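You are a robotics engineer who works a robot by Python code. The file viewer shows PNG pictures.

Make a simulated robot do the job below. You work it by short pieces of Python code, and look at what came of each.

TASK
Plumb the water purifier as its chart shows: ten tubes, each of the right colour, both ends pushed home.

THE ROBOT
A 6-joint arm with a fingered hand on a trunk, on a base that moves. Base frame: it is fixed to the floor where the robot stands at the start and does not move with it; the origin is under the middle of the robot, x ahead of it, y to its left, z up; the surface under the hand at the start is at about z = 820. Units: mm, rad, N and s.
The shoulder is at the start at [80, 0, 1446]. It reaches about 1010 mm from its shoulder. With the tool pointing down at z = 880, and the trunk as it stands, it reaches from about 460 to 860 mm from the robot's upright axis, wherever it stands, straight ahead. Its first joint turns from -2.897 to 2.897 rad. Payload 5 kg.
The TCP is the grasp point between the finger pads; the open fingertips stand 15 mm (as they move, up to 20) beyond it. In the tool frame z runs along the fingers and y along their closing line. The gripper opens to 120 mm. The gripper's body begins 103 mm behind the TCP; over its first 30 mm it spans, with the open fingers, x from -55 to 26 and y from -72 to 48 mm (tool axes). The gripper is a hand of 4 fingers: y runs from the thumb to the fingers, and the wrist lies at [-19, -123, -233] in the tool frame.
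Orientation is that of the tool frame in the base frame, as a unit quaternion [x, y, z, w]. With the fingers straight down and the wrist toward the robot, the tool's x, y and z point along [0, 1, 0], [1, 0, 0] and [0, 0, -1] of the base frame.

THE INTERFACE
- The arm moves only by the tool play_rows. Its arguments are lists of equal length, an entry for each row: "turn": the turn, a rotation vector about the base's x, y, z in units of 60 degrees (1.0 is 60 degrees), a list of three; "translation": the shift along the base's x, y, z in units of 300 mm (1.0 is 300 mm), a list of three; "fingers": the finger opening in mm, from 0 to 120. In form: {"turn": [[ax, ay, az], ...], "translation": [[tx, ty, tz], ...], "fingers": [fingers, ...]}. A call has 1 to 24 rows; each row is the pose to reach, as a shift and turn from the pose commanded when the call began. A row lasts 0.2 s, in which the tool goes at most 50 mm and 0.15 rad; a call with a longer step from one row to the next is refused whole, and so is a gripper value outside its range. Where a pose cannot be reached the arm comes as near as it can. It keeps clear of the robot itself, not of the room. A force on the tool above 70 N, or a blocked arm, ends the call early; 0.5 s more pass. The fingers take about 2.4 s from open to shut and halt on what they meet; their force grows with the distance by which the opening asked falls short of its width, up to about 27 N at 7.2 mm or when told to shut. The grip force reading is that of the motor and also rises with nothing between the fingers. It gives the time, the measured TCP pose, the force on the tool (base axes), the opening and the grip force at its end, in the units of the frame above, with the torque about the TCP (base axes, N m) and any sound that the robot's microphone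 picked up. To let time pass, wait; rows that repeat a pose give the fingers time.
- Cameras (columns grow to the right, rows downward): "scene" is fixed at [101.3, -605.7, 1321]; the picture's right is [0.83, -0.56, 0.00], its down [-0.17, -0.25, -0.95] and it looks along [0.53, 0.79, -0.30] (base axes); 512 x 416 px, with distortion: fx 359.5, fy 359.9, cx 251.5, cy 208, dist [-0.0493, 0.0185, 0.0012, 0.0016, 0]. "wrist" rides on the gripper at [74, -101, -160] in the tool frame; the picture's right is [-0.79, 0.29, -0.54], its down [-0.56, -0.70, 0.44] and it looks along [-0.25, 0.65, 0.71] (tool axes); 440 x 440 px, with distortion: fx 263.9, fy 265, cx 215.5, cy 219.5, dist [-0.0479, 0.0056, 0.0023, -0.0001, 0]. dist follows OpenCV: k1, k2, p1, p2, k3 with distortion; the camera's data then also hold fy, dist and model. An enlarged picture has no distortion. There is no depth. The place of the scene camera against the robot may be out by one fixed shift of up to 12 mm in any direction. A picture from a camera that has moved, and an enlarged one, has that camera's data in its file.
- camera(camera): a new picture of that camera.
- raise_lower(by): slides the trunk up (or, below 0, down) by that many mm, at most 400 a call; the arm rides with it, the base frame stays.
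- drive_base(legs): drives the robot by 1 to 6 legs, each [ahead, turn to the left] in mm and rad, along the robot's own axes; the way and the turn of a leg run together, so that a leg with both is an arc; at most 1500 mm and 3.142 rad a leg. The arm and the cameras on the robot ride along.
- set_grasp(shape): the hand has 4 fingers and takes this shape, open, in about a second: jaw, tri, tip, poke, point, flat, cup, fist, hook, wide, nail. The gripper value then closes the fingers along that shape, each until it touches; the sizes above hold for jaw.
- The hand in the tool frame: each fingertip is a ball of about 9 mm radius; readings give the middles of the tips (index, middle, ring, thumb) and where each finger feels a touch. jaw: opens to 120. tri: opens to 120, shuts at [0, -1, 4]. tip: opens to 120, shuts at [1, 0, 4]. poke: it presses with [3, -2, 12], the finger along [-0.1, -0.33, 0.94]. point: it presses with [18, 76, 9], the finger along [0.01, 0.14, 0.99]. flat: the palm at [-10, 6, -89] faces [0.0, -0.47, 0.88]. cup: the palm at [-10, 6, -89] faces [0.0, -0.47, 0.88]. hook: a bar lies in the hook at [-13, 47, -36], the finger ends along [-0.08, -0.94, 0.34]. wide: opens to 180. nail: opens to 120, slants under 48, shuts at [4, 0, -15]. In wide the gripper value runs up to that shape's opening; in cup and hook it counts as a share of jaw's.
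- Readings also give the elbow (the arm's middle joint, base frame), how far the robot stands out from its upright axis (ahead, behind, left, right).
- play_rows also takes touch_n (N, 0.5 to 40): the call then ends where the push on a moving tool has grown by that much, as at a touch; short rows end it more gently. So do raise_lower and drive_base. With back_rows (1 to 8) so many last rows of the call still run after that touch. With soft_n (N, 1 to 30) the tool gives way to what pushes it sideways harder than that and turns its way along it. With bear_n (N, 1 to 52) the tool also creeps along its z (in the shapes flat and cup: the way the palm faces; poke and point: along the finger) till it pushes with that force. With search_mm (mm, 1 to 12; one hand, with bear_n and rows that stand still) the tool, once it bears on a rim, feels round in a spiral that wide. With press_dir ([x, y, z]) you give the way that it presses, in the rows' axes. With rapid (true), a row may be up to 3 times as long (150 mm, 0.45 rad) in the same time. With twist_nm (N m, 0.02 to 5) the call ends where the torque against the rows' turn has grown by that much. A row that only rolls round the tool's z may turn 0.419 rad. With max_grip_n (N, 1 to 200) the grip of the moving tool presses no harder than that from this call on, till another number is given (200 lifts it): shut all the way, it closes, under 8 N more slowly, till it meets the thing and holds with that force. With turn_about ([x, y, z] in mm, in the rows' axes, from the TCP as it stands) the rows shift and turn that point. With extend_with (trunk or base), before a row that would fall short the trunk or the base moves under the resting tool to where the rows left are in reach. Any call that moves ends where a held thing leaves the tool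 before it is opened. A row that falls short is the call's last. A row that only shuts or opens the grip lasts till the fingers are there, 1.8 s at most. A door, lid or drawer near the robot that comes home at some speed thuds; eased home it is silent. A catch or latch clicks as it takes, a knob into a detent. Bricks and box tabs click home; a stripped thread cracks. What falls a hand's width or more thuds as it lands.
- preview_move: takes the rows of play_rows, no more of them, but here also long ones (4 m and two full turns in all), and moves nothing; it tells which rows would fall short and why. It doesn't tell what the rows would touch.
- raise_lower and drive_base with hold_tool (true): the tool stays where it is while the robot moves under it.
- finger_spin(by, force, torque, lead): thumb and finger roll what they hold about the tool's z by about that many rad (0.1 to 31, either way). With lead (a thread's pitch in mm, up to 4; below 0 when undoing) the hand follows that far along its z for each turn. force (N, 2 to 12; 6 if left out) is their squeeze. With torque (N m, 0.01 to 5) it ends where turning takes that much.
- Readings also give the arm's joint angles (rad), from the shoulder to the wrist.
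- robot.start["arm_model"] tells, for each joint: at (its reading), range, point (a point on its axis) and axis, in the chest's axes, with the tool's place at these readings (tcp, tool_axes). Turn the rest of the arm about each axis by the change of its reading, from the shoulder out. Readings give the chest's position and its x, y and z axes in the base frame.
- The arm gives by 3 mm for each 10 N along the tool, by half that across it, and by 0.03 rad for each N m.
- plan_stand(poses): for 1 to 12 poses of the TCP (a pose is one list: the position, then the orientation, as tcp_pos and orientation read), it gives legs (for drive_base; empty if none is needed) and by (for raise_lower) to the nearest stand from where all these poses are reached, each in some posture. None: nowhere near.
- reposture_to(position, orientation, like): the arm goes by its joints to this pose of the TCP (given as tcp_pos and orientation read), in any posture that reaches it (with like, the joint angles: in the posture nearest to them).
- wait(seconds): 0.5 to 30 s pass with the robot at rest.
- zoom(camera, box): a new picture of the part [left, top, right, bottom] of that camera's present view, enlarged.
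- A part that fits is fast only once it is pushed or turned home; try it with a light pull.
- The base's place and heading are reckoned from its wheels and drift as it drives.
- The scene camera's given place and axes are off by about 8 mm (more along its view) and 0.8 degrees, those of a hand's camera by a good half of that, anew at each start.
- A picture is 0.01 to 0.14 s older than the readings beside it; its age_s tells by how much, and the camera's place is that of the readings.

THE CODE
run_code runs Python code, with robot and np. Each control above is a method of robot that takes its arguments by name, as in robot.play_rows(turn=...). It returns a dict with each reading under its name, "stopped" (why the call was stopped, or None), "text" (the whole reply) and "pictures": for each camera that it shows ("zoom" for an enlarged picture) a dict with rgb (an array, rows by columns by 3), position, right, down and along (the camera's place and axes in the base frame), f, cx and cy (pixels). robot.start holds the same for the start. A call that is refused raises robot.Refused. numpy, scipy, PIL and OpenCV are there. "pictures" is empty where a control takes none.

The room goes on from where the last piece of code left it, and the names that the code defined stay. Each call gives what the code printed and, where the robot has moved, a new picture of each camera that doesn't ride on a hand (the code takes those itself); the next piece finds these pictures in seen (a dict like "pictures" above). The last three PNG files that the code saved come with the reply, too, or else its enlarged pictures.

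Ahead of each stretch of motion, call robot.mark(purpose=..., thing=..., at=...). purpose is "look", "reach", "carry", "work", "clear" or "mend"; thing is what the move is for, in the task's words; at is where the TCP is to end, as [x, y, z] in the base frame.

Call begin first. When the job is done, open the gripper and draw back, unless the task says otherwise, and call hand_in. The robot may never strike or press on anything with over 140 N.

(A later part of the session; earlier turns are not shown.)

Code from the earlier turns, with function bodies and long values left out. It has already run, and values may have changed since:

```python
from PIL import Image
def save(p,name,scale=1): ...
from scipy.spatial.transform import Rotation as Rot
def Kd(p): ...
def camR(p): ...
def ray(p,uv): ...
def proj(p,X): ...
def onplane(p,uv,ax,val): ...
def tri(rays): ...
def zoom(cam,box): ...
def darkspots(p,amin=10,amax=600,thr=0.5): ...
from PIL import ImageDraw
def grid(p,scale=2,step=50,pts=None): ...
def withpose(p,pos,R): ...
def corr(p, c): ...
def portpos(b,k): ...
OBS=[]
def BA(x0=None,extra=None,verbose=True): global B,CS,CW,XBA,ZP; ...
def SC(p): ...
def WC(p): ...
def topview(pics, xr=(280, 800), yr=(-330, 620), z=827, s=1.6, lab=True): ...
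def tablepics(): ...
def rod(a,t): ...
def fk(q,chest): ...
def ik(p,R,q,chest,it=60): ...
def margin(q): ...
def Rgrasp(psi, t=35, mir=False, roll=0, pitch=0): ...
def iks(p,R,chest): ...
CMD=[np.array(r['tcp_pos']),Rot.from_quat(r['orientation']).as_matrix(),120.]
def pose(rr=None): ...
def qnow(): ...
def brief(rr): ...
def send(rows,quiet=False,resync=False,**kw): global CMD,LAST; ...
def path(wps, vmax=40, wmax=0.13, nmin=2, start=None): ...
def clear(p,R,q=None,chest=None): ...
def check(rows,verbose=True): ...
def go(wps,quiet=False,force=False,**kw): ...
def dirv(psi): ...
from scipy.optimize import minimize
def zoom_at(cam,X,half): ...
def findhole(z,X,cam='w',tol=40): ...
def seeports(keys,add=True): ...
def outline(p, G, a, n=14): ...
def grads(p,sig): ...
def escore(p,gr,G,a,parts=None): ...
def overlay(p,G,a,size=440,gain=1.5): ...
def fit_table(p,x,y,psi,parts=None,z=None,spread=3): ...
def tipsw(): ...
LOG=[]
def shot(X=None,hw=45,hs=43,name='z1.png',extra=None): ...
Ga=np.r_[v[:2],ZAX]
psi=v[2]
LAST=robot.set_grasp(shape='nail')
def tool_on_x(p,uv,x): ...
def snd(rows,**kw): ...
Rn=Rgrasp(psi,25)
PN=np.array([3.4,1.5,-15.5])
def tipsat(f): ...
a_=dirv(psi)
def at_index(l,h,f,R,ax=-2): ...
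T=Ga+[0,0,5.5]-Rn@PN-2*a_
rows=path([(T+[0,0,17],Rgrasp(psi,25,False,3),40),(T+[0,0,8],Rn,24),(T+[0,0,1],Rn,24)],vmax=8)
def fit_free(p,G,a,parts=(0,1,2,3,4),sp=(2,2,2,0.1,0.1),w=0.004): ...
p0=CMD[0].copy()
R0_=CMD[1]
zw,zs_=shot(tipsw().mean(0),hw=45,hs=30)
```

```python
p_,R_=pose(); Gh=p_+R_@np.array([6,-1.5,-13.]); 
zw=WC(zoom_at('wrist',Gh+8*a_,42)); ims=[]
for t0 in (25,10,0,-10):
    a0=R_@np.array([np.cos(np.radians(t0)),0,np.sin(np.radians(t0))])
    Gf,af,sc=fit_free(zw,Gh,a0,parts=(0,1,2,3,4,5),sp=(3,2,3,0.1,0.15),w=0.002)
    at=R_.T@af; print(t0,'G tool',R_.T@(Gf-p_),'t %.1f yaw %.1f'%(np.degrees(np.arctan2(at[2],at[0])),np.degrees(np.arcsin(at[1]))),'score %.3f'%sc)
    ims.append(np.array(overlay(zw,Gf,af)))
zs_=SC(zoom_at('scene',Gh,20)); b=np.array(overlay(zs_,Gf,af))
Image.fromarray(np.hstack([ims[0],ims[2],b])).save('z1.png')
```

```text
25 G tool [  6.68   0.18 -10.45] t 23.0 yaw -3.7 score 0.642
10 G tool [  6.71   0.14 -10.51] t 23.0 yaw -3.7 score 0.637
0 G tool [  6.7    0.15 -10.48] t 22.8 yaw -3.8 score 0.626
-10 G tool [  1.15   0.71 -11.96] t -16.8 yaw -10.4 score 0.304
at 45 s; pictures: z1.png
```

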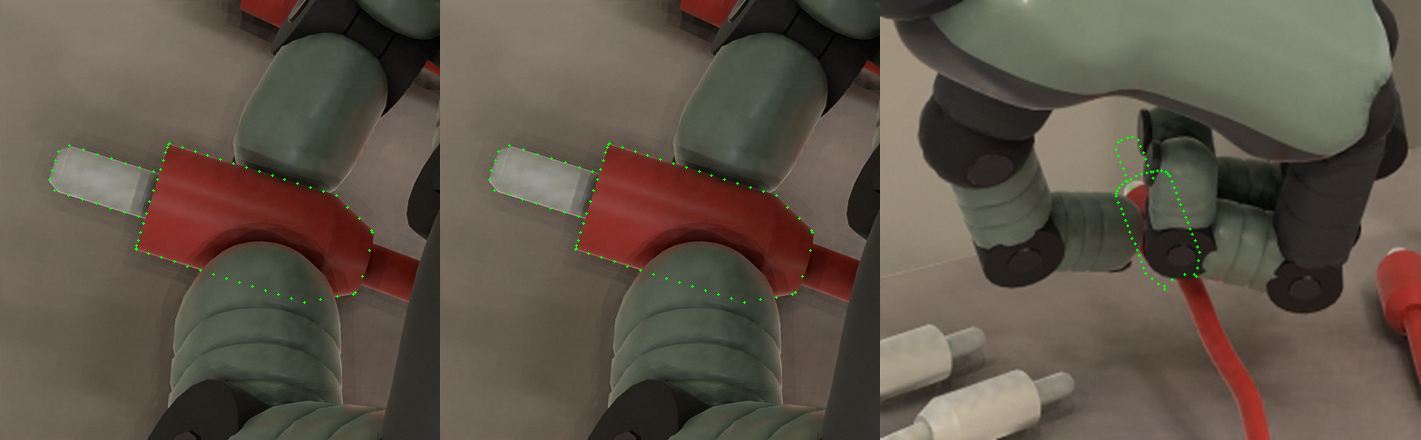

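```python
def measure_hand(G0=None,t0=None,show=True,mir=False):
    global HG,HA
    p_,R_=pose(); G0=HG if G0 is None else np.array(G0,float)
    a0=HA if t0 is None else np.array([np.cos(np.radians(t0))*(-1 if mir else 1),0,np.sin(np.radians(t0))])
    zw=WC(zoom_at('wrist',p_+R_@(G0+8*a0),42))
    Gf,af,sc=fit_free(zw,p_+R_@G0,R_@a0,parts=(0,1,2,3,4,5),sp=(3,2,3,0.1,0.17),w=0.002)
    HG=R_.T@(Gf-p_); HA=R_.T@af
    print('in hand G',HG,'t %.1f yaw %.1f'%(np.degrees(np.arctan2(HA[2],abs(HA[0]))),np.degrees(np.arcsin(HA[1]))),'score %.2f'%sc,'| world tip',Gf+30*af,'axis',af)
    return zw,Gf,af
def plugR(psi=0,pitch=0,roll=0):
    # tool rotation that puts the held plug's axis along the given heading/pitch
    a=HA; y=np.array([0,1.,0])-a[1]*a; y/=np.linalg.norm(y); y=-y*np.sign(a[0]); P=np.array([a,y,np.cross(a,y)]).T
    return Rot.from_euler('ZYX',[psi,-pitch,roll],degrees=True).as_matrix()@P.T
def tipat(X,R): return np.array(X)-R@(HG+30*HA)
HS=np.array([[4,17,-15,10],[3,-18,-16,11],[5,38,-26,11],[7,58,-50,12],[8,42,-95,18],[3,-43,-20,12],[3,-50,-55,14],[5,-55,-90,20],
 [-13,2,-33,10],[-13,36,-33,10],[-35,0,-41,10],[-36,35,-38,11],[-40,35,-95,18],[-38,-15,-120,22],[5,-20,-120,22],[-19,-65,-160,42],[-19,-95,-195,48],[-19,-123,-233,58],[74,-101,-160,17]],float)
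HG=np.array([6.7,0.15,-10.5]); HA=np.array([np.cos(np.radians(23)),np.sin(np.radians(-3.7)),np.sin(np.radians(23))]); HA/=np.linalg.norm(HA)
print(np.degrees(Rot.from_matrix(plugR(74)@pose()[1].T).as_rotvec()))
H=portpos(B,'L2'); Ri=plugR(0,-3,35); Rm=plugR(45,0,15)
robot.mark(purpose='carry',thing='red tube plug',at=tipat(H,Ri).tolist())
go([(tipat([665,440,885],Rm),Rm,0),(tipat(H-[25,0,0],Ri),Ri,0)],max_grip_n=10,vmax=30,wmax=0.12)
zw,Gf,af=measure_hand(); seeports(['L2','L1','L3'])
zs_=SC(zoom_at('scene',pose()[0]+[0,0,70],60))
Image.fromarray(np.hstack([np.array(overlay(zw,Gf,af)),np.array(overlay(zs_,Gf,af))])).save('z1.png')
```

```text
[-1.71 -0.15 -3.26]
rows 15 ik True joint margin 0.47 max dq 0.08 q [-0.56  0.66  1.02 -0.19 -1.54  2.41] clear table/board/wall [ 33.  20. 114.]
t 48.3 {'stopped': None, 'tcp_pos': [696.8, 342.3, 900.2], 'wrist_force': [-0.4, 0.6, -0.8], 'ft_torque': [-0.02, -0.03, 0.01], 'finger_gap': 8.2, 'grasp_force': 4.5} tips [4.6, 11.8, -14.1] [3.5, -17.7, -17.0]
   touch: [[4.5, 5.3, -14.9], -, -, [3.5, -9.0, -15.2]] | joints allow a turn about the tool's z of: [0.873, -1.745]
in hand G [  6.74  -1.36 -10.04] t 18.7 yaw -3.0 score 0.64 | world tip [729.65 335.01 910.64] axis [ 1.   -0.05  0.  ]
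{'L2': [1.6, -20.2], 'L1': [9.3, -22.1], 'L3': [-4.9, -18.2]}
at 48 s; pictures: scene, z1.png
```

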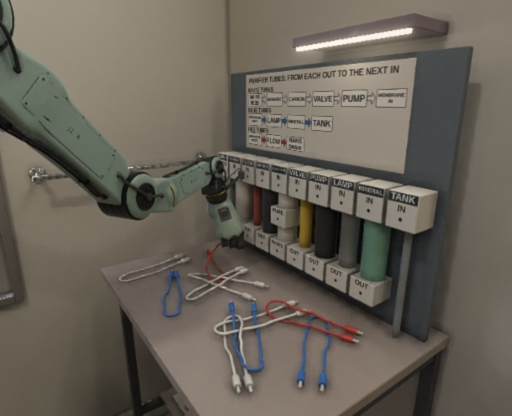

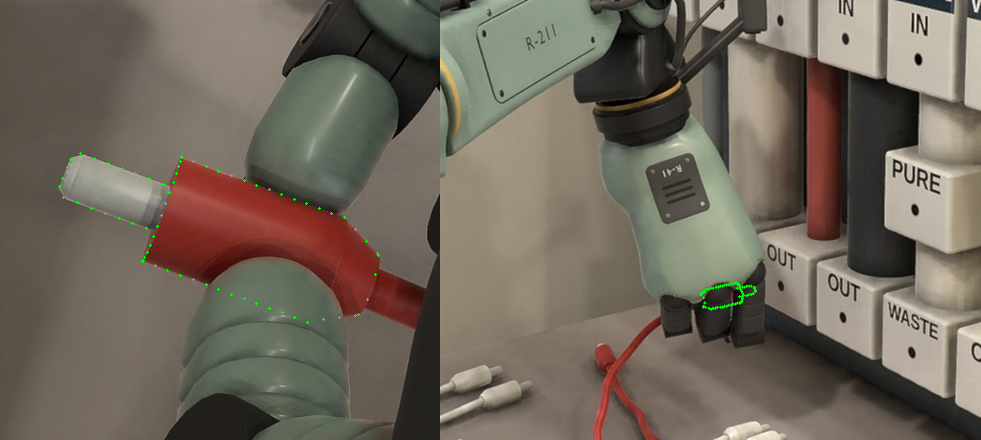

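```python
wc=robot.camera(camera='wrist')['pictures']['wrist']
im=grid(wc,2,0,proj(WC(wc),[portpos(B,k) for k in ('L1','L2','L3')])); Image.fromarray(np.clip(np.array(im)*1.5,0,255).astype('uint8')).save('z1.png')
z=zoom_at('scene',wc['position'],30); im=grid(z,2,0,proj(SC(z),[wc['position'],portpos(B,'U2')])); Image.fromarray(np.clip(np.array(im)*1.5,0,255).astype('uint8')).save('z2.png')
print(wc['position'],LAST['stands out'])
```

```text
[ 721.   326.2 1100.7] [732.0, 296.0, 389.0, 338.0]
at 48 s; pictures: z1.png, z2.png
```

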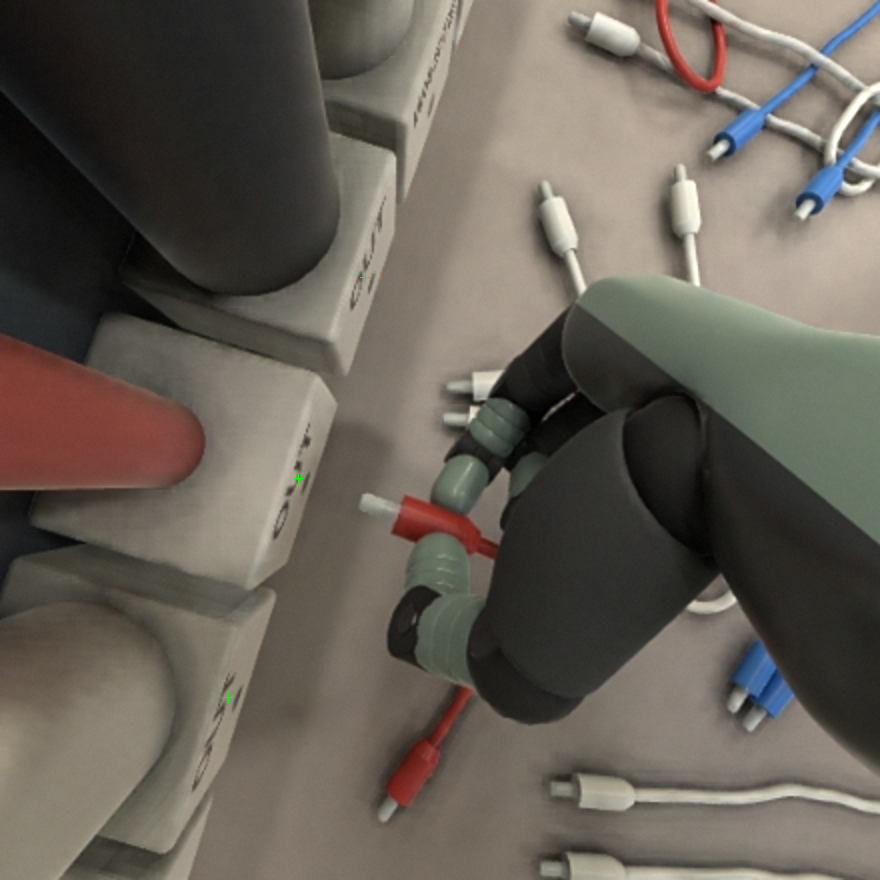

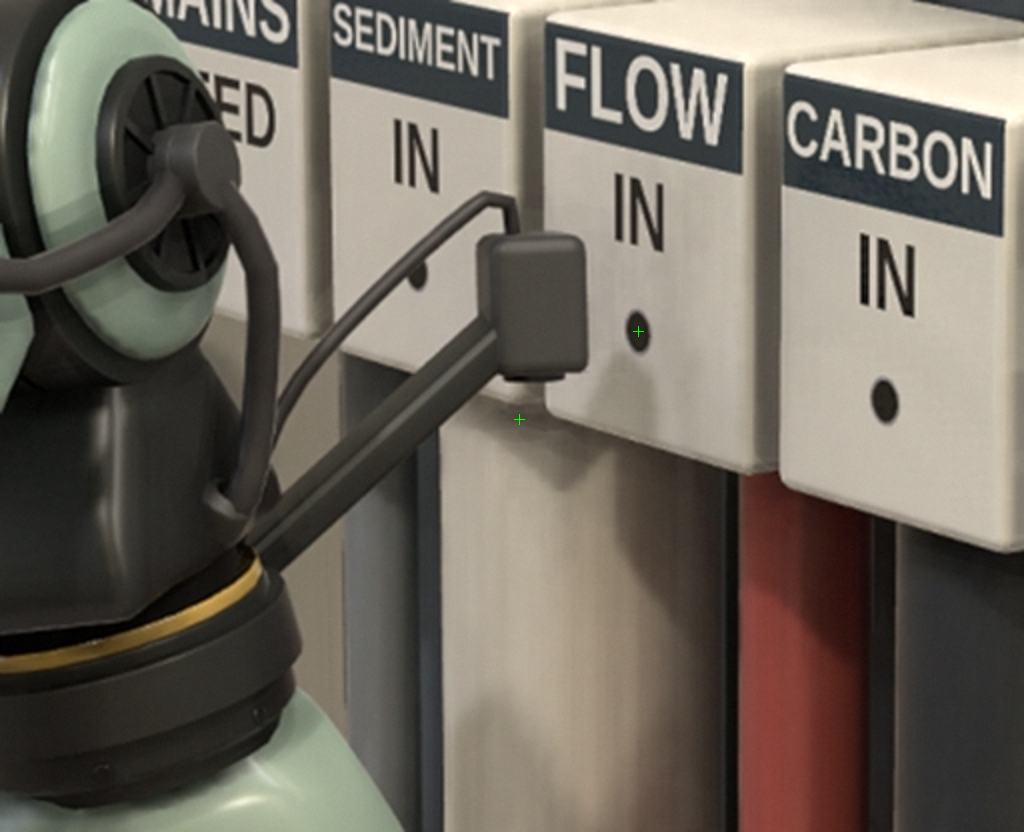

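```python
for i,o in enumerate(OBS):
    if o[0]=='w' and o[3]=='port': OBS[i]=o[:5]+(o[1]['f']/264*0.5,)
s=BA(XBA,extra=lambda cs,cw,b,zp:np.array([(zp-827.5)/0.5]))
print([(o[4],r_.round(1).tolist()) for o,r_ in zip(OBS,s.fun[13:-1].reshape(-1,2)) if o[0]=='w' and o[3]=='port'])
DIM=np.array([7.5,8.,14.,4.5,3.2,30.,2.3]) # r, cone start, rear, rear r, stem r, tip, tip r
def outline(p,G,a,n=14):
    r,c0,c1,rc,rs,tp,rt=DIM
    a=a/np.linalg.norm(a); c=np.array(p['position'])-G; s0=c@a; e1=c-s0*a; D=np.linalg.norm(e1); e1/=D; e2=np.cross(a,e1)
    segs=[]
    for (s1,r1),(s2,r2),m,pid in (((-c1+.5,rc+(r-rc)*.5/(c1-c0)),(-c0-.5,r-(r-rc)*.5/(c1-c0)),n//3,0),((-c0+1,r),(15,r),n,1),((19,rs),(tp-2,rs),n//2,2)):
        for sg in (1,-1):
            ss=np.linspace(s1,s2,m); rr=np.linspace(r1,r2,m); ca=rr/D
            segs.append((G+ss[:,None]*a+rr[:,None]*(ca[:,None]*e1+sg*np.sqrt(1-ca**2)[:,None]*e2),pid))
    th=np.linspace(-1.3,1.3,n)
    segs.append((G+16*a+r*(np.cos(th)[:,None]*e1+np.sin(th)[:,None]*e2),3))
    th=np.linspace(-0.8,0.8,n//2); sg=1 if s0<tp else -1
    segs.append((G+tp*a+rt*(sg*np.cos(th)[:,None]*e1+np.sin(th)[:,None]*e2),4))
    th=np.linspace(-1.3,1.3,n//2)
    segs.append((G-c1*a+rc*(np.cos(th)[:,None]*e1+np.sin(th)[:,None]*e2),5))
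    allp=proj(p,np.vstack([s for s,_ in segs])); U=[];N=[];I=[];i=0
    for s,pid in segs:
        u=allp[i:i+len(s)]; i+=len(s); t=np.gradient(u,axis=0); t/=np.linalg.norm(t,axis=1)[:,None]+1e-9
        U.append(u);N.append(np.c_[t[:,1],-t[:,0]]);I+= [pid]*len(s)
    return np.vstack(U),np.vstack(N),np.array(I),np.vstack([s for s,_ in segs])
views=[l[1] for l in LOG if l[1] is not None]; print(len(views))
ims=[]; DD=[]
for zz in views[2:5]:
    zc=WC(zz); DIM=np.array([7.5,8.,14.,4.5,3.2,30.,2.3]); v,sc=fit_table(zc,*Ga[:2],psi); gr=grads(zc,1.3)
    def f(x):
        global DIM
        DIM=np.r_[x[3:9],2.3]; return -escore(zc,gr,np.r_[x[:2],820+DIM[0]],dirv(x[2]))
    o=minimize(f,np.r_[v,DIM[:6]],method='Powell',bounds=[(u-1.2,u+1.2) for u in np.r_[v,DIM[:6]]]); f(o.x); print(o.x,-o.fun,sc); DD.append(DIM.copy())
    ims.append(np.array(overlay(zc,np.r_[o.x[:2],820+DIM[0]],dirv(o.x[2]))))
Image.fromarray(np.hstack(ims)).save('z1.png')
```

```text
cost 16.46678852329308 134
CS [ 11.05 -16.81   4.61] [1.16 0.61 0.12] sd [4.69 1.13 4.39]
CW [-1.82  1.73 -0.36] [-0.23  0.07 -0.05] sd [0.89 1.18 1.08] [0.21 0.17 0.18]
B [ 752.53  141.22    0.01   77.79 1111.88  909.68 1010.84] 0.5404626684403585 sd [0.9  1.29 0.   0.3  1.05 0.61 0.86]
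ZP 827.2511266769224 0.4980595392554833
[('U0', [0.3, 0.4]), ('U1', [-0.2, -0.1]), ('U2', [-0.4, -0.4]), ('L0', [0.3, 0.3]), ('L0', [-0.8, 0.8]), ('L1', [-0.3, 0.4]), ('L3', [0.2, -0.0]), ('L2', [0.1, -0.6]), ('L1', [-0.8, 1.7]), ('L3', [0.7, -1.7])]
7
[636.52 465.74  73.4    7.31   8.22  14.07   4.35   3.28  29.98] 0.8619795294962194 0.8676875493812051
[635.99 465.25  73.86   7.49   7.84  13.96   4.53   3.15  29.93] 0.8560202696173517 0.8556272235212277
[636.48 465.57  73.71   7.57   8.31  14.14   4.47   3.23  30.11] 0.9005507320759956 0.8959722050097594
at 48 s; pictures: z1.png
```

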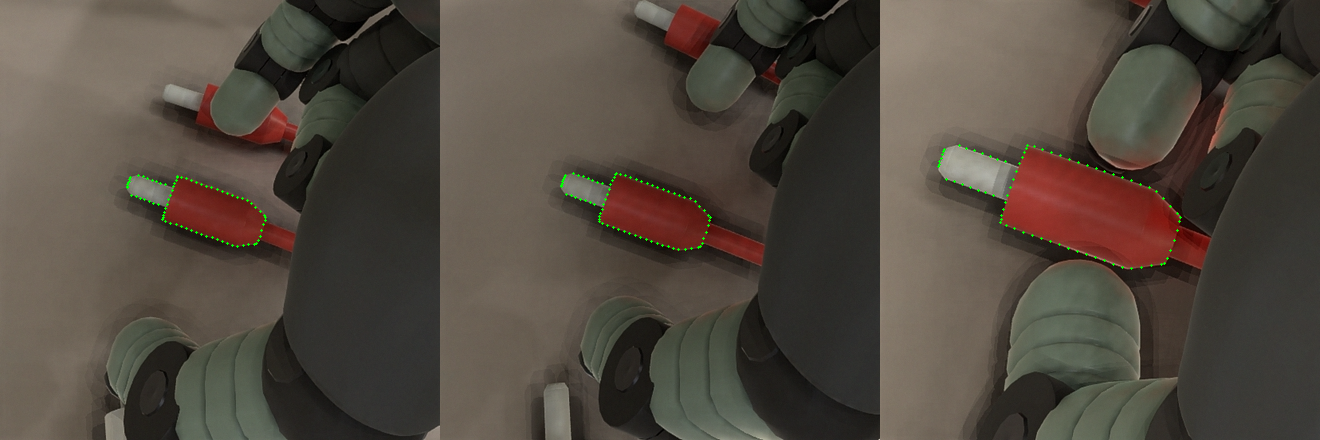

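```python
DIM=np.array([7.5,8.1,14.05,4.5,3.2,30.,2.3])
def board_clear(p,R):
    C=p+np.array([[74+0.25*23,-101-0.65*23,-160-0.71*23],[74+.25*10,-101-.65*10,-160-.71*10],[74+.25*36,-101-.65*36,-160-.71*36]])@R.T
    return B[0]-C[:,0].max()-11
HS[-1]=[80,-116,-176,12]
zw,Gf,af=measure_hand()
H=portpos(B,'L2'); Ri=plugR(0,4,35); Ri2=plugR(0,-4,35)
print(H,[ (round(board_clear(tipat(H,R),R),1),round(board_clear(tipat(H+[14,0,0],R),R),1)) for R in (plugR(0,0,35),Ri2,plugR(0,-8,35))])
```

```text
in hand G [ 7.07 -2.29 -9.77] t 18.1 yaw -3.5 score 0.66 | world tip [730.14 335.83 911.43] axis [ 1.   -0.05  0.02]
[750.69 335.68 909.68] [(np.float64(-4.0), np.float64(-18.0)), (np.float64(-19.7), np.float64(-33.7)), (np.float64(-35.4), np.float64(-49.4))]
at 48 s; pictures: 155_zoom.png
```

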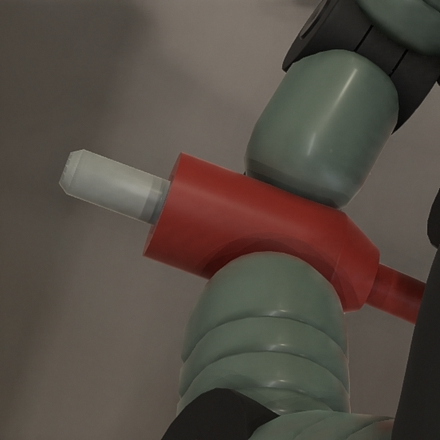

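```python
Ri=plugR(0,3,35)
go([(tipat(H-[3,0,0],Ri),Ri,0)],vmax=10)
def aimview(H,name='z1.png'):
    zw,Gf,af=measure_hand()
    z=WC(zoom_at('wrist',H-[8,0,0],37)); im=overlay(z,Gf,af); d=ImageDraw.Draw(im)
    for u,v in proj(z,[H+3.9*np.array([0,np.cos(t),np.sin(t)]) for t in np.linspace(0,6.28,16)]): d.point([u,v],fill=(255,255,0))
    b=findhole(z,H,tol=30); print('hole',None if b is None else (b[1]-proj(z,H),onplane(z,b[1],0,H[0])-H,b[2]),'tip-hole',Gf+30*af-H)
    Image.fromarray(np.hstack([np.array(overlay(zw,Gf,af)),np.array(im)])).save(name); return Gf,af,z,b
Gf,af,z,b=aimview(H)
```

```text
rows 4 ik True joint margin 0.48 max dq 0.03 q [-0.54  0.68  0.97 -0.2  -1.46  2.35] clear table/board/wall [ 66.  10. 239.]
t 49.7 {'stopped': None, 'tcp_pos': [715.8, 340.9, 896.6], 'wrist_force': [0.3, -0.2, 0.1], 'ft_torque': [-0.03, -0.05, -0.03], 'finger_gap': 8.2, 'grasp_force': 4.3} tips [4.6, 11.8, -14.1] [3.5, -17.7, -17.0]
   touch: [[3.6, 5.1, -14.9], -, -, [2.9, -9.7, -15.7]] | joints allow a turn about the tool's z of: [0.873, -1.745]
in hand G [  7.64  -2.46 -11.34] t 15.6 yaw -3.7 score 0.62 | world tip [748.91 334.55 911.58] axis [ 1.   -0.02  0.09]
hole None tip-hole [-1.79 -1.13  1.89]
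at 50 s; pictures: scene, z1.png
```

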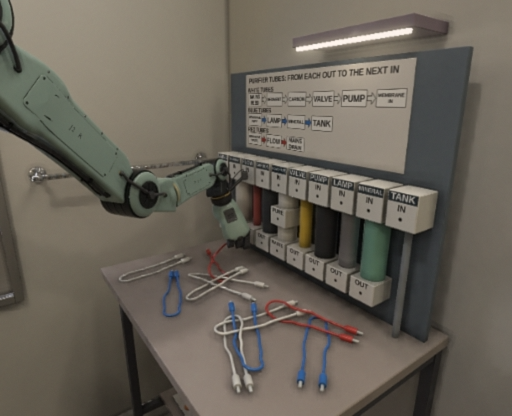

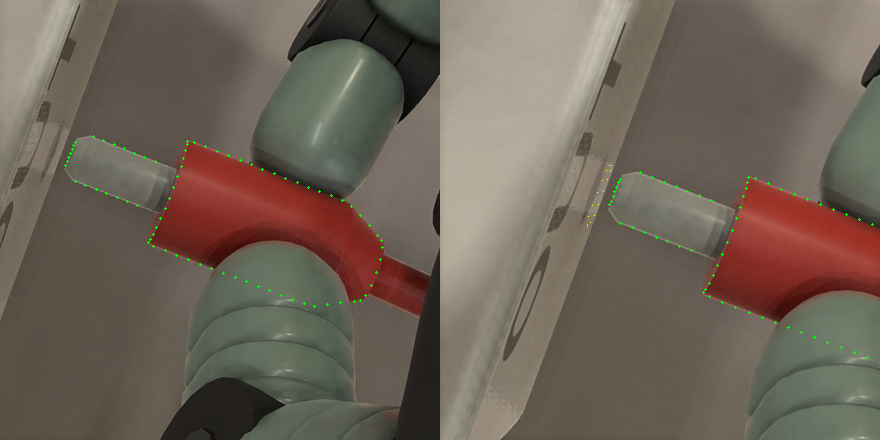

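```python
robot.mark(purpose='work',thing='red tube into FLOW OUT',at=tipat(H+[14,0,0],Ri).tolist())
p0=CMD[0]+np.array([0,1.1,-1.9]); R0_=CMD[1]
def pivot(p,R,deg,axis=(0,-1,0)):
    # turn the hand about the held plug's grip point
    Q=Rot.from_rotvec(np.radians(deg)*np.array(axis,float)).as_matrix(); Gw=p+R@HG
    return Gw-Q@R@HG,Q@R
rows=[(p0+[dx,0,0],R0_,0) for dx in (-0.5,1.5,3.5,5.5)]+[(*pivot(p0+[8,0,0],R0_,0.7),0)]
rr=snd(rows,touch_n=4)
Gf,af,z,b=aimview(H)
```

```text
t 51.5 {'stopped': None, 'tcp_pos': [723.1, 342.1, 892.8], 'wrist_force': [-3.1, 0.8, -0.4], 'ft_torque': [0.01, -0.02, -0.05], 'finger_gap': 8.4, 'grasp_force': 8.2} tips [4.6, 11.8, -14.1] [3.5, -17.7, -17.0]
   touch: [[4.7, 5.1, -14.2], -, -, [3.0, -9.1, -14.9]] | joints allow a turn about the tool's z of: [0.698, -1.745]
in hand G [  5.57  -0.71 -11.2 ] t 16.1 yaw -3.0 score 0.56 | world tip [754.13 334.74 906.11] axis [ 1.   -0.03  0.09]
hole None tip-hole [ 3.43 -0.95 -3.57]
at 51 s; pictures: scene, z1.png
```

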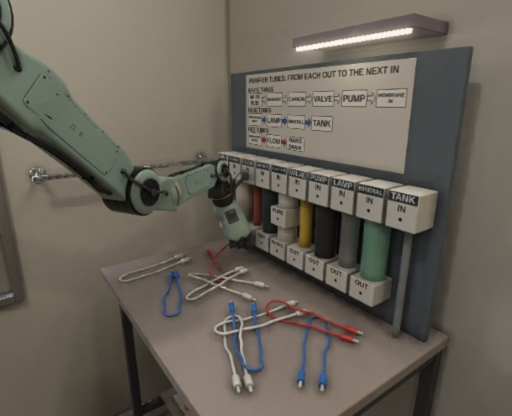

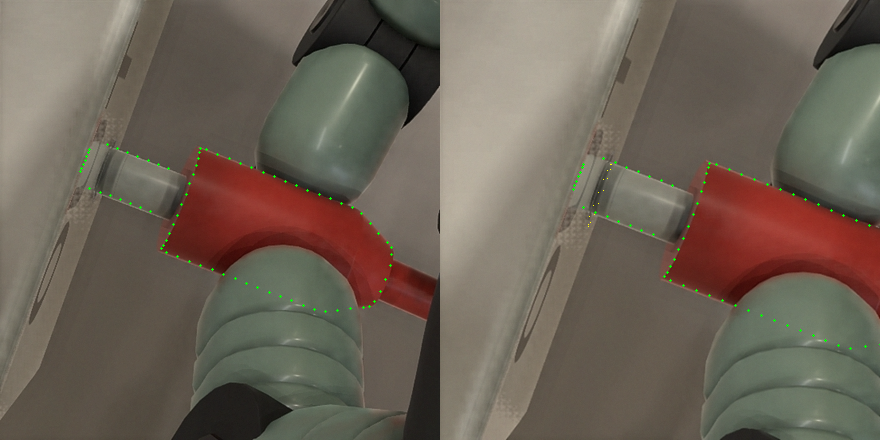

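```python
p0=CMD[0].copy(); R0_=CMD[1]
rows=[(*pivot(p0+[dx,0,0.8],R0_,dx*0.3),0) for dx in (1,3,5,7,7)]
rr=snd(rows,touch_n=9,max_grip_n=20)
Gf,af,z,b=aimview(H); print('camera clearance',board_clear(*pose())-2)
```

```text
t 53.1 {'stopped': "stopped in row 5: the force on the tool changed by as much as was asked; the commanded pose now lies on the row's line, as far along as the tool got", 'tcp_pos': [726.0, 340.2, 893.6], 'wrist_force': [-5.7, -1.0, 2.1], 'ft_torque': [0.0, -0.08, -0.01], 'finger_gap': 7.0, 'grasp_force': 19.7} tips [7.2, 10.5, -14.5] [2.6, -15.2, -16.6]
   touch: [[4.7, 5.0, -11.7], -, -, [3.5, -9.0, -14.0]] | joints allow a turn about the tool's z of: [0.873, -1.745] | stopped in row 5: the force on the tool changed by as much as was asked; the commanded pose now lies on the row's line, as far along as the tool got
in hand G [ 2.51  0.67 -8.84] t 17.8 yaw -4.8 score 0.54 | world tip [754.63 334.98 904.34] axis [0.99 0.02 0.12]
hole None tip-hole [ 3.94 -0.7  -5.34]
camera clearance 8.129348547969812
at 53 s; pictures: scene, z1.png
```

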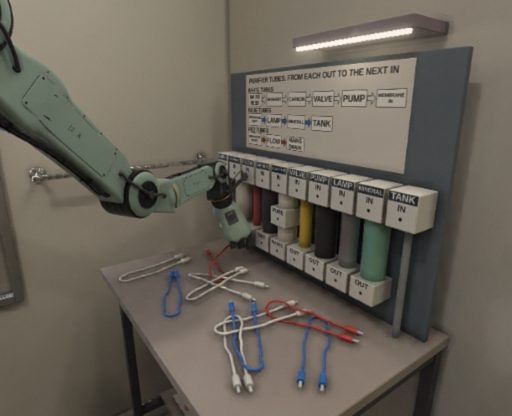

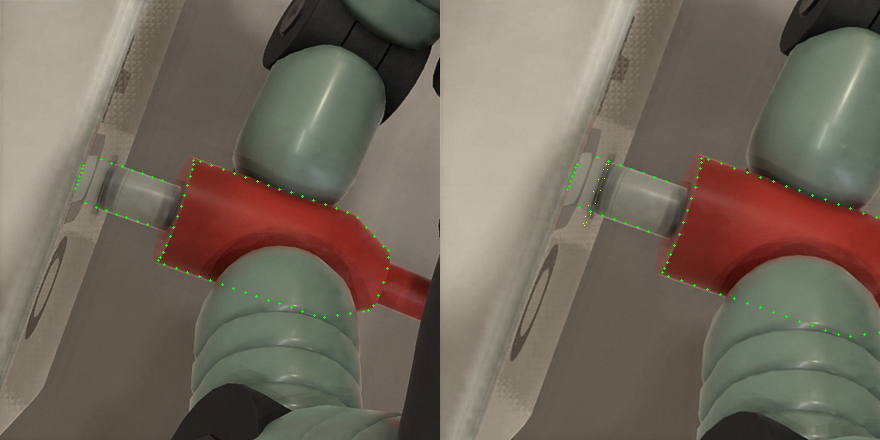

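```python
p0=CMD[0].copy(); R0_=CMD[1]
rows=[(p0+[0,0,dz],R0_,0) for dz in (1.5,3,4,4.5,4.5,4.5,4.5,4.5)]
rr=snd(rows,bear_n=10,press_dir=[1,0,0],max_grip_n=30)
Gf,af,z,b=aimview(H); print('camera clearance',board_clear(*pose())-2)
```

```text
t 55.0 {'stopped': None, 'tcp_pos': [728.7, 341.0, 896.7], 'wrist_force': [-7.7, 1.0, 0.1], 'ft_torque': [-0.04, -0.06, -0.01], 'finger_gap': 6.5, 'grasp_force': 26.9} tips [6.0, 11.4, -15.3] [3.0, -15.2, -17.4]
   mean force: [-7.24, 0.9, -1.33] | touch: [[4.9, 5.4, -11.4], -, -, [4.8, -8.3, -13.0]] | joints allow a turn about the tool's z of: [0.698, -1.745]
in hand G [ 3.21 -0.1  -7.86] t 22.0 yaw 0.4 score 0.53 | world tip [758.64 335.87 903.86] axis [ 1.   -0.01  0.  ]
hole None tip-hole [ 7.95  0.18 -5.82]
camera clearance 4.203622481087336
at 55 s; pictures: scene, z1.png
```

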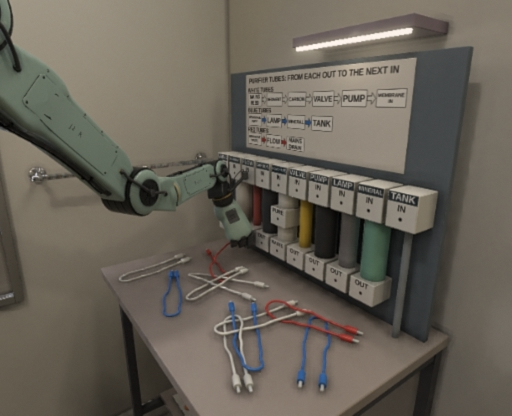

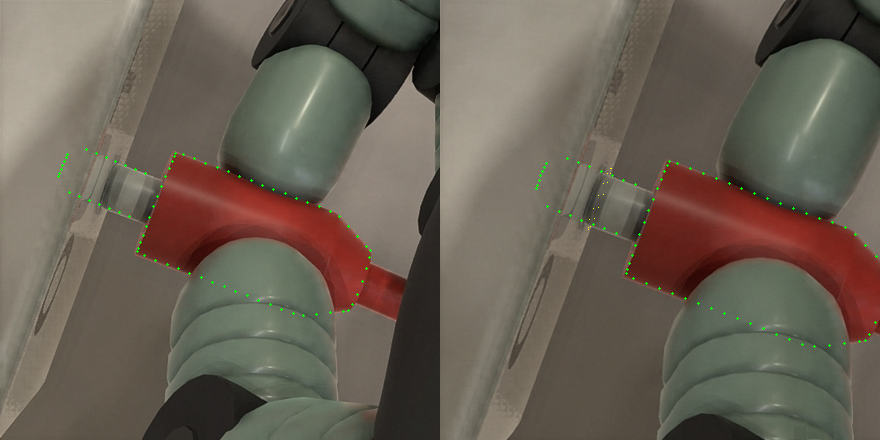

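```python
p0=CMD[0].copy(); R0_=CMD[1]
rows=[(*pivot(p0,R0_,a),0) for a in (0.8,1.6,2.2,2.2,2.2,2.2,2.2,2.2)]
rr=snd(rows,bear_n=16,press_dir=[1,0,0])
Gf,af,z,b=aimview(H); print('camera clearance',board_clear(*pose())-2)
```

```text
t 56.8 {'stopped': None, 'tcp_pos': [728.4, 340.6, 896.3], 'wrist_force': [-15.4, 0.8, 0.8], 'ft_torque': [-0.05, -0.11, -0.08], 'finger_gap': 6.8, 'grasp_force': 26.9} tips [6.0, 11.4, -15.3] [2.7, -15.9, -16.4]
   mean force: [-15.65, 0.42, 0.62] | touch: [[5.8, 4.9, -11.6], -, -, [5.3, -8.6, -12.8]] | joints allow a turn about the tool's z of: [0.873, -1.571]
in hand G [ 4.33 -0.01 -9.22] t 21.5 yaw -0.3 score 0.54 | world tip [758.53 334.69 906.31] axis [ 1.   -0.01  0.05]
hole None tip-hole [ 7.83 -0.99 -3.37]
camera clearance 11.840462859830268
at 57 s; pictures: scene, z1.png
```

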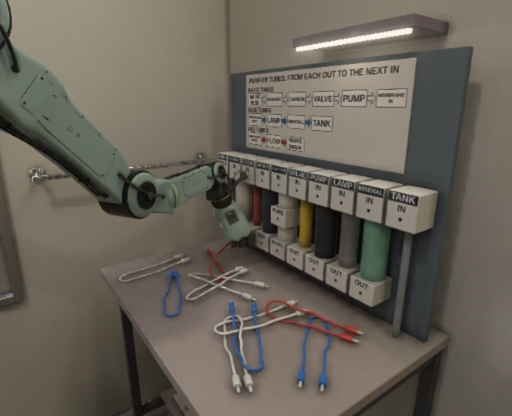

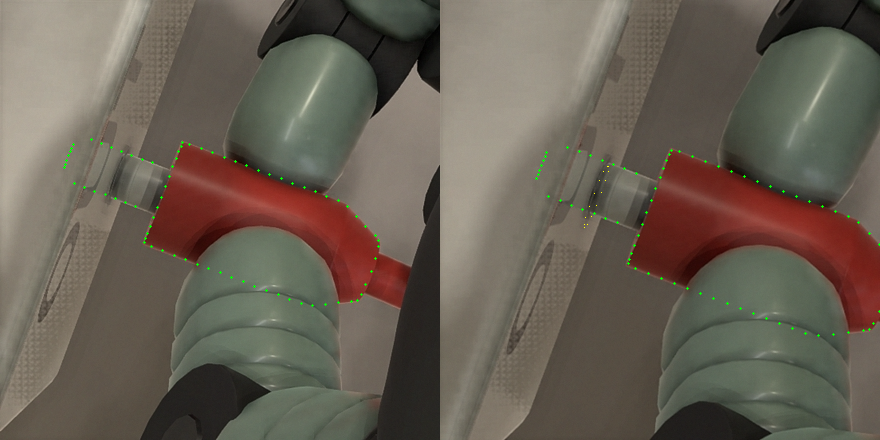

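```python
p0=CMD[0].copy(); R0_=CMD[1]
rr=snd([(p0,R0_,0)]*6,bear_n=26,press_dir=[1,0,0])
Gf,af,z,b=aimview(H); print('camera clearance',board_clear(*pose())-2)
```

```text
t 58.2 {'stopped': None, 'tcp_pos': [733.7, 340.3, 896.9], 'wrist_force': [-22.6, 0.4, 2.5], 'ft_torque': [0.02, -0.13, -0.18], 'finger_gap': 6.7, 'grasp_force': 27.2} tips [6.0, 11.4, -15.3] [-1.5, -14.9, -17.9]
   mean force: [-19.84, 0.53, 1.31] | touch: [[3.4, 5.4, -10.9], -, -, [-0.3, -7.9, -13.6]] | joints allow a turn about the tool's z of: [0.698, -1.571]
in hand G [-1.02 -0.57 -9.97] t 20.7 yaw -3.1 score 0.53 | world tip [758.56 336.56 907.03] axis [1.   0.02 0.09]
hole None tip-hole [ 7.87  0.88 -2.66]
camera clearance 6.022515132107856
at 58 s; pictures: scene, z1.png
```

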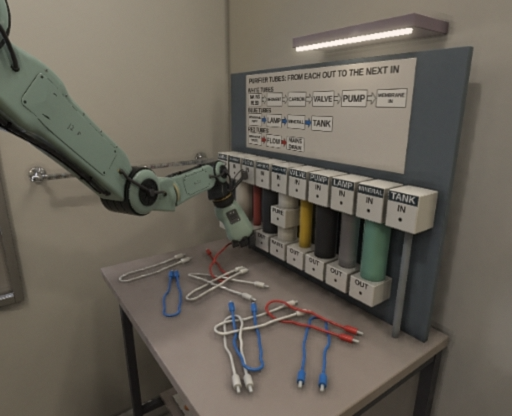

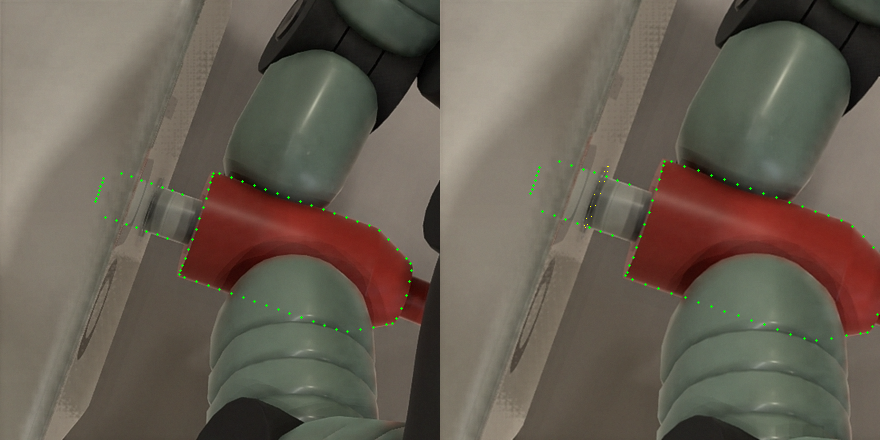

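```python
robot.mark(purpose='work',thing='red tube in FLOW OUT: light pull',at=(CMD[0]-[6,0,0]).tolist())
for i in range(4):
    p0=CMD[0].copy(); R0_=CMD[1]; d=3.0 if i==0 else 1.6
    rr=snd([(p0-[d,0,0],R0_,0)]*3)
    if rr['mean force'][0]>2.5: break
Gf,af,z,b=aimview(H)
```

```text
t 58.9 {'stopped': None, 'tcp_pos': [733.6, 340.1, 897.0], 'wrist_force': [-16.8, 0.3, 0.8], 'ft_torque': [0.0, -0.11, -0.15], 'finger_gap': 6.8, 'grasp_force': 26.9} tips [5.5, 10.8, -13.8] [-1.5, -14.9, -17.9]
   mean force: [-17.62, -0.1, 0.4] | touch: [[4.0, 5.4, -11.2], -, -, [-0.5, -8.4, -13.1]] | joints allow a turn about the tool's z of: [0.698, -1.571]
t 59.6 {'stopped': None, 'tcp_pos': [733.6, 340.1, 897.0], 'wrist_force': [-16.0, -0.7, 1.1], 'ft_torque': [-0.02, -0.1, -0.14], 'finger_gap': 6.8, 'grasp_force': 27.4} tips [5.5, 10.8, -13.8] [-1.5, -14.9, -17.9]
   mean force: [-15.18, -0.66, 1.6] | touch: [[3.8, 4.7, -10.9], -, -, [0.4, -8.1, -13.0]] | joints allow a turn about the tool's z of: [0.698, -1.571]
t 60.3 {'stopped': None, 'tcp_pos': [733.5, 340.1, 897.0], 'wrist_force': [-11.6, -0.7, 1.3], 'ft_torque': [-0.02, -0.04, -0.11], 'finger_gap': 6.9, 'grasp_force': 26.5} tips [5.5, 10.8, -13.8] [-1.5, -14.9, -17.9]
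   mean force: [-12.61, -0.37, 1.49] | touch: [[4.8, 5.6, -11.2], -, -, [0.4, -7.7, -12.5]] | joints allow a turn about the tool's z of: [0.873, -1.571]
t 61.0 {'stopped': None, 'tcp_pos': [733.0, 341.0, 897.6], 'wrist_force': [-6.8, -0.9, 0.8], 'ft_torque': [0.0, -0.05, -0.07], 'finger_gap': 6.8, 'grasp_force': 27.0} tips [5.5, 10.8, -13.8] [-1.5, -14.5, -18.1]
   mean force: [-8.08, -0.91, 1.41] | touch: [[5.3, 4.0, -10.7], -, -, [0.0, -8.7, -13.3]] | joints allow a turn about the tool's z of: [0.873, -1.571]
in hand G [  0.89   0.71 -10.52] t 21.1 yaw -3.6 score 0.53 | world tip [759.34 335.7  908.12] axis [1.   0.03 0.09]
hole None tip-hole [ 8.64  0.02 -1.56]
at 61 s; pictures: scene, z1.png
```

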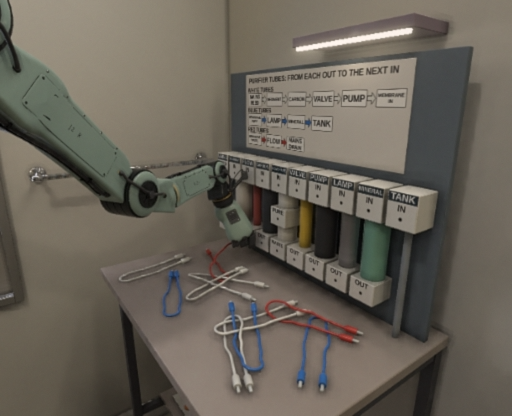

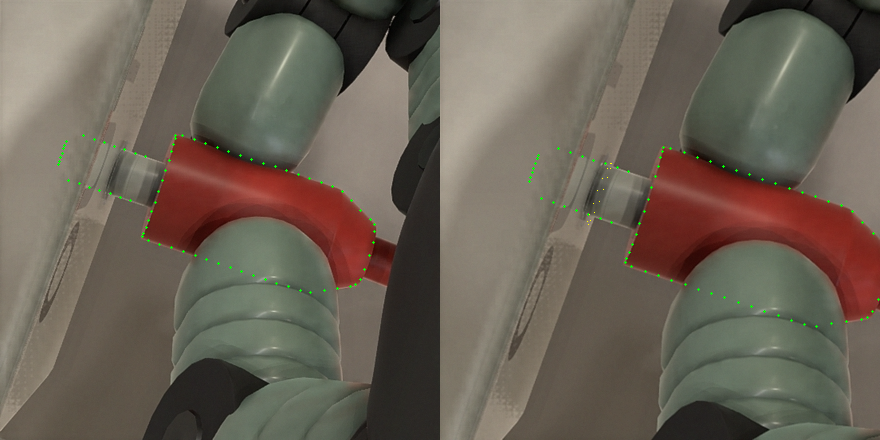

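```python
p0=CMD[0].copy(); R0_=CMD[1]
rr=snd([(p0-[d,0,0],R0_,0) for d in (3,5.5,5.5,5.5)])
Gf,af,z,b=aimview(H)
```

```text
t 62.3 {'stopped': None, 'tcp_pos': [731.2, 339.0, 898.0], 'wrist_force': [1.9, -0.6, 0.8], 'ft_torque': [-0.03, -0.02, 0.05], 'finger_gap': 5.9, 'grasp_force': 20.1} tips [5.0, 10.6, -14.3] [0.2, -14.6, -16.8]
   mean force: [0.93, 0.46, 0.64] | touch: [[3.5, 4.8, -11.4], -, -, [1.5, -9.1, -12.8]] | joints allow a turn about the tool's z of: [0.873, -1.571]
in hand G [ 0.8  -1.58 -8.42] t 24.0 yaw -0.5 score 0.51 | world tip [758.42 336.36 906.11] axis [1.   0.02 0.02]
hole None tip-hole [ 7.72  0.68 -3.57]
at 62 s; pictures: scene, z1.png
```

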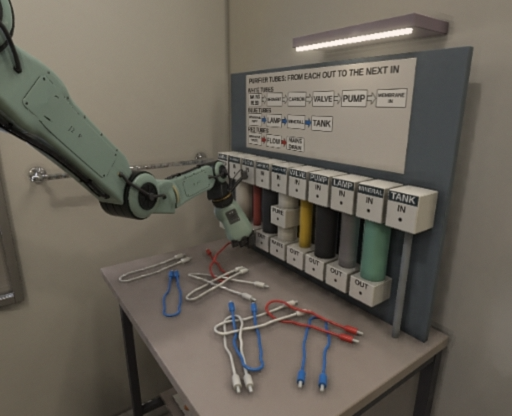

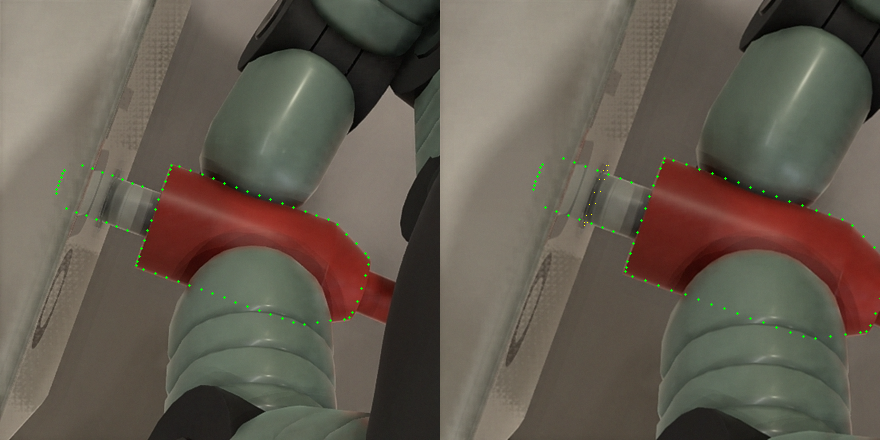

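```python
p0=CMD[0].copy(); R0_=CMD[1]
rr=snd([(p0-[d,0,0],R0_,0) for d in (2,3,3,3)])
Gf,af,z,b=aimview(H)
```

```text
t 63.2 {'stopped': None, 'tcp_pos': [729.6, 339.1, 897.1], 'wrist_force': [4.2, 0.1, 0.1], 'ft_torque': [0.0, 0.05, 0.04], 'finger_gap': 5.8, 'grasp_force': 26.8} tips [5.0, 10.6, -14.3] [0.2, -14.6, -16.8]
   mean force: [4.56, 0.4, 0.19] | touch: [[4.4, 4.5, -11.2], -, -, [1.9, -9.2, -12.4]] | joints allow a turn about the tool's z of: [1.047, -1.571]
in hand G [ 0.74 -2.16 -8.8 ] t 22.1 yaw -0.7 score 0.53 | world tip [756.56 336.27 906.67] axis [1.   0.01 0.05]
hole None tip-hole [ 5.87  0.59 -3.01]
at 63 s; pictures: scene, z1.png
```

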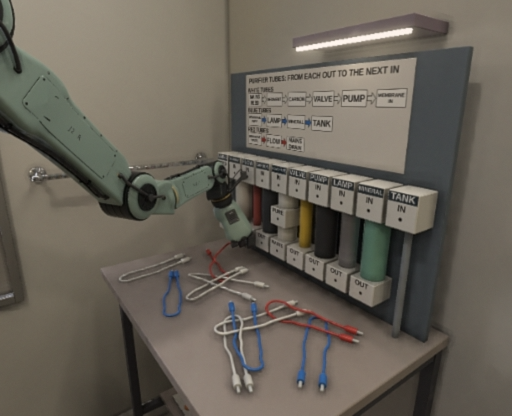

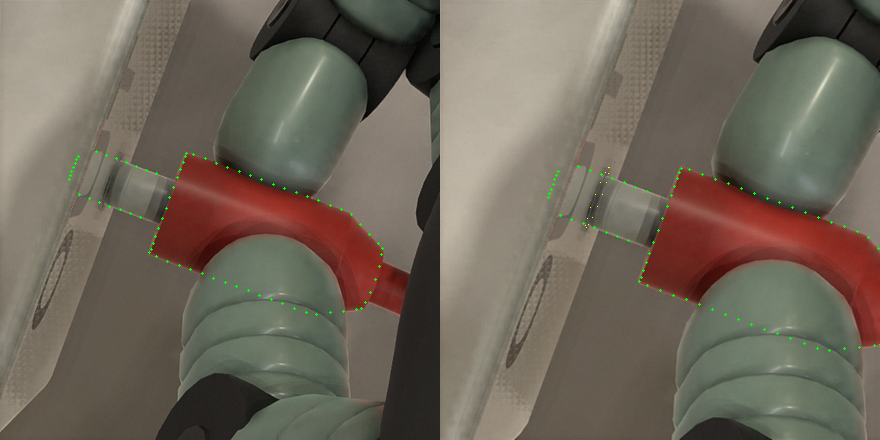

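```python
robot.mark(purpose='work',thing='red tube into FLOW OUT',at=(CMD[0]+[3,0,0]).tolist())
p0=CMD[0].copy(); R0_=CMD[1]
rr=snd([(p0+[d,0,0.5],R0_,0) for d in (3,7,10,11,11)])
robot.mark(purpose='mend',thing='red tube plug in FLOW OUT',at=(CMD[0]-[50,0,0]).tolist())
p0=CMD[0].copy()
rr=snd([(p0-[5,0,0],R0_,0),(p0-[5,0,0],R0_,22),(p0-[5,0,0],R0_,22)],quiet=True)
go([(CMD[0]-[50,0,0],R0_,22)],vmax=20)
zw=WC(zoom_at('wrist',H-[12,0,0],37)); zs_=SC(zoom_at('scene',H-[12,0,0],20))
Gp=H-[22,0,0]; ex=np.array([1.,0,0])
Gf,af,sc=fit_free(zw,Gp,ex,parts=(0,1,3,5),sp=(2,2,3,0.1,0.1),w=0.002); print(Gf,af,sc,Gf+16*af-H)
Image.fromarray(np.hstack([np.array(overlay(zw,Gf,af)),np.array(overlay(zs_,Gf,af))])).save('z1.png')
```

```text
t 64.3 {'stopped': None, 'tcp_pos': [733.7, 340.3, 897.6], 'wrist_force': [-11.2, -1.9, 1.2], 'ft_torque': [0.03, -0.06, -0.12], 'finger_gap': 6.3, 'grasp_force': 27.0} tips [5.0, 10.6, -14.3] [-0.4, -16.0, -17.8]
   touch: [[3.6, 5.5, -11.4], -, -, [0.4, -8.9, -13.2]] | joints allow a turn about the tool's z of: [0.698, -1.571]
rows 5 ik True joint margin 0.50 max dq 0.08 q [-0.6   0.52  1.22 -0.26 -1.51  2.39] clear table/board/wall [ 63.  24. 242.]
t 67.6 {'stopped': None, 'tcp_pos': [683.9, 341.7, 896.4], 'wrist_force': [1.0, -0.5, 0.2], 'ft_torque': [0.0, -0.02, 0.0], 'finger_gap': 22.7, 'grasp_force': 0.1} tips [5.2, 19.9, -14.9] [3.4, -21.4, -16.3]
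   joints allow a turn about the tool's z of: [0.873, -1.745]
[729.11 334.9  906.05] [0.99 0.02 0.12] 0.7390302317757795 [-5.7  -0.51 -1.75]
at 68 s; pictures: scene, z1.png
```

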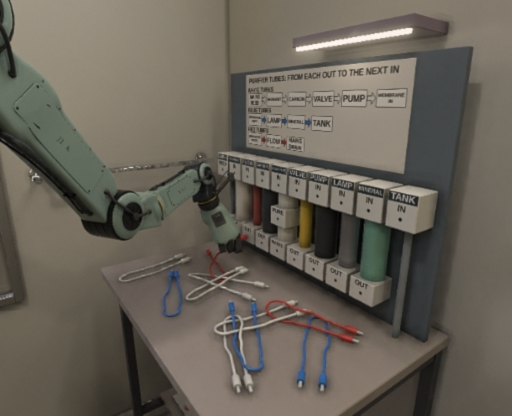

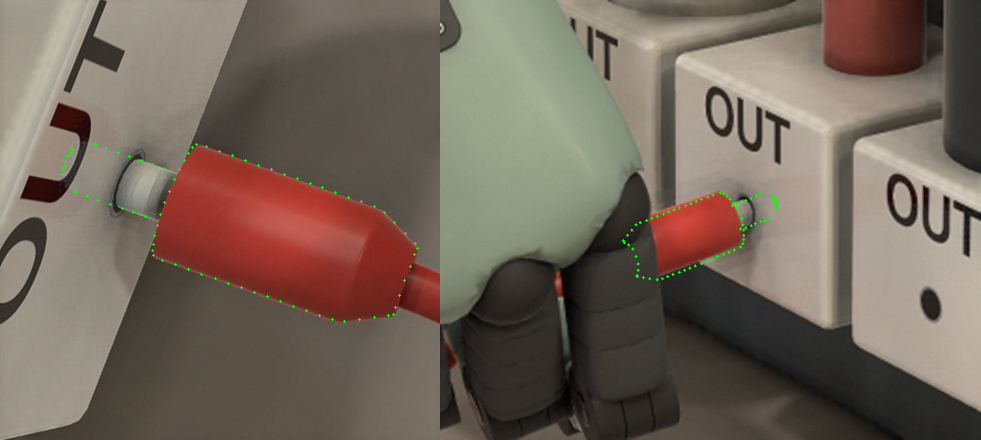

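```python
PC=np.array([3.5,-1.2,-11.5]); Rp=CMD[1]; Rp=Rgrasp(0,24,False,35)
Xr=Gf-12*af
robot.mark(purpose='reach',thing='red tube plug in FLOW OUT',at=(Xr-Rp@PC).tolist())
go([(Xr-Rp@PC,Rp,22)],vmax=15,quiet=True)
rr=snd([(CMD[0],Rp,0)]*2,max_grip_n=200)
robot.mark(purpose='work',thing='red tube into FLOW OUT',at=(H-[28,0,0]-Rp@PC).tolist())
p0=CMD[0].copy(); dl=(H-Xr)*[0,1,1]
rr=snd([(p0+dl*k,Rp,0) for k in (0.5,1,1,1,1,1)],bear_n=10,press_dir=[1,0,0])
def seat(H,name='z1.png',G0=None):
    zw=WC(zoom_at('wrist',H-[14,0,0],37))
    Gf,af,sc=fit_free(zw,H-[19,0,0] if G0 is None else G0,np.array([1.,0,0]),parts=(1,3),sp=(3,1.2,1.5,0.06,0.06),w=0.004)
    print('front-hole',Gf+16*af-H,'axis',af,'score %.2f'%sc,'cam clear %.1f'%(board_clear(*pose())-2))
    Image.fromarray(np.hstack([np.array(overlay(zw,Gf,af)),np.clip(zw['rgb']*1.3,0,255).astype('uint8')])).save(name); return Gf,af
seat(H);
```

```text
t 71.1 {'stopped': None, 'tcp_pos': [729.7, 341.5, 894.8], 'wrist_force': [0.1, -1.2, -0.1], 'ft_torque': [0.0, 0.04, -0.03], 'finger_gap': 6.9, 'grasp_force': 26.8} tips [5.3, 10.1, -14.9] [2.5, -16.6, -16.9]
   mean force: [0.06, -0.5, 0.28] | touch: [[5.8, 5.5, -15.4], -, -, [1.8, -9.9, -15.6]] | joints allow a turn about the tool's z of: [0.873, -1.571]
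t 72.5 {'stopped': None, 'tcp_pos': [731.8, 341.1, 897.3], 'wrist_force': [-8.5, -3.0, -3.6], 'ft_torque': [0.07, -0.02, -0.1], 'finger_gap': 6.8, 'grasp_force': 27.3} tips [5.3, 10.1, -14.9] [2.5, -16.6, -16.9]
   mean force: [-7.97, -3.05, -4.01] | touch: [[4.7, 4.9, -14.7], -, -, [2.3, -9.7, -14.9]] | joints allow a turn about the tool's z of: [0.873, -1.571]
front-hole [-5.59  0.04 -2.84] axis [ 1.    0.03 -0.02] score 0.60 cam clear 5.4
at 73 s; pictures: scene, z1.png
```

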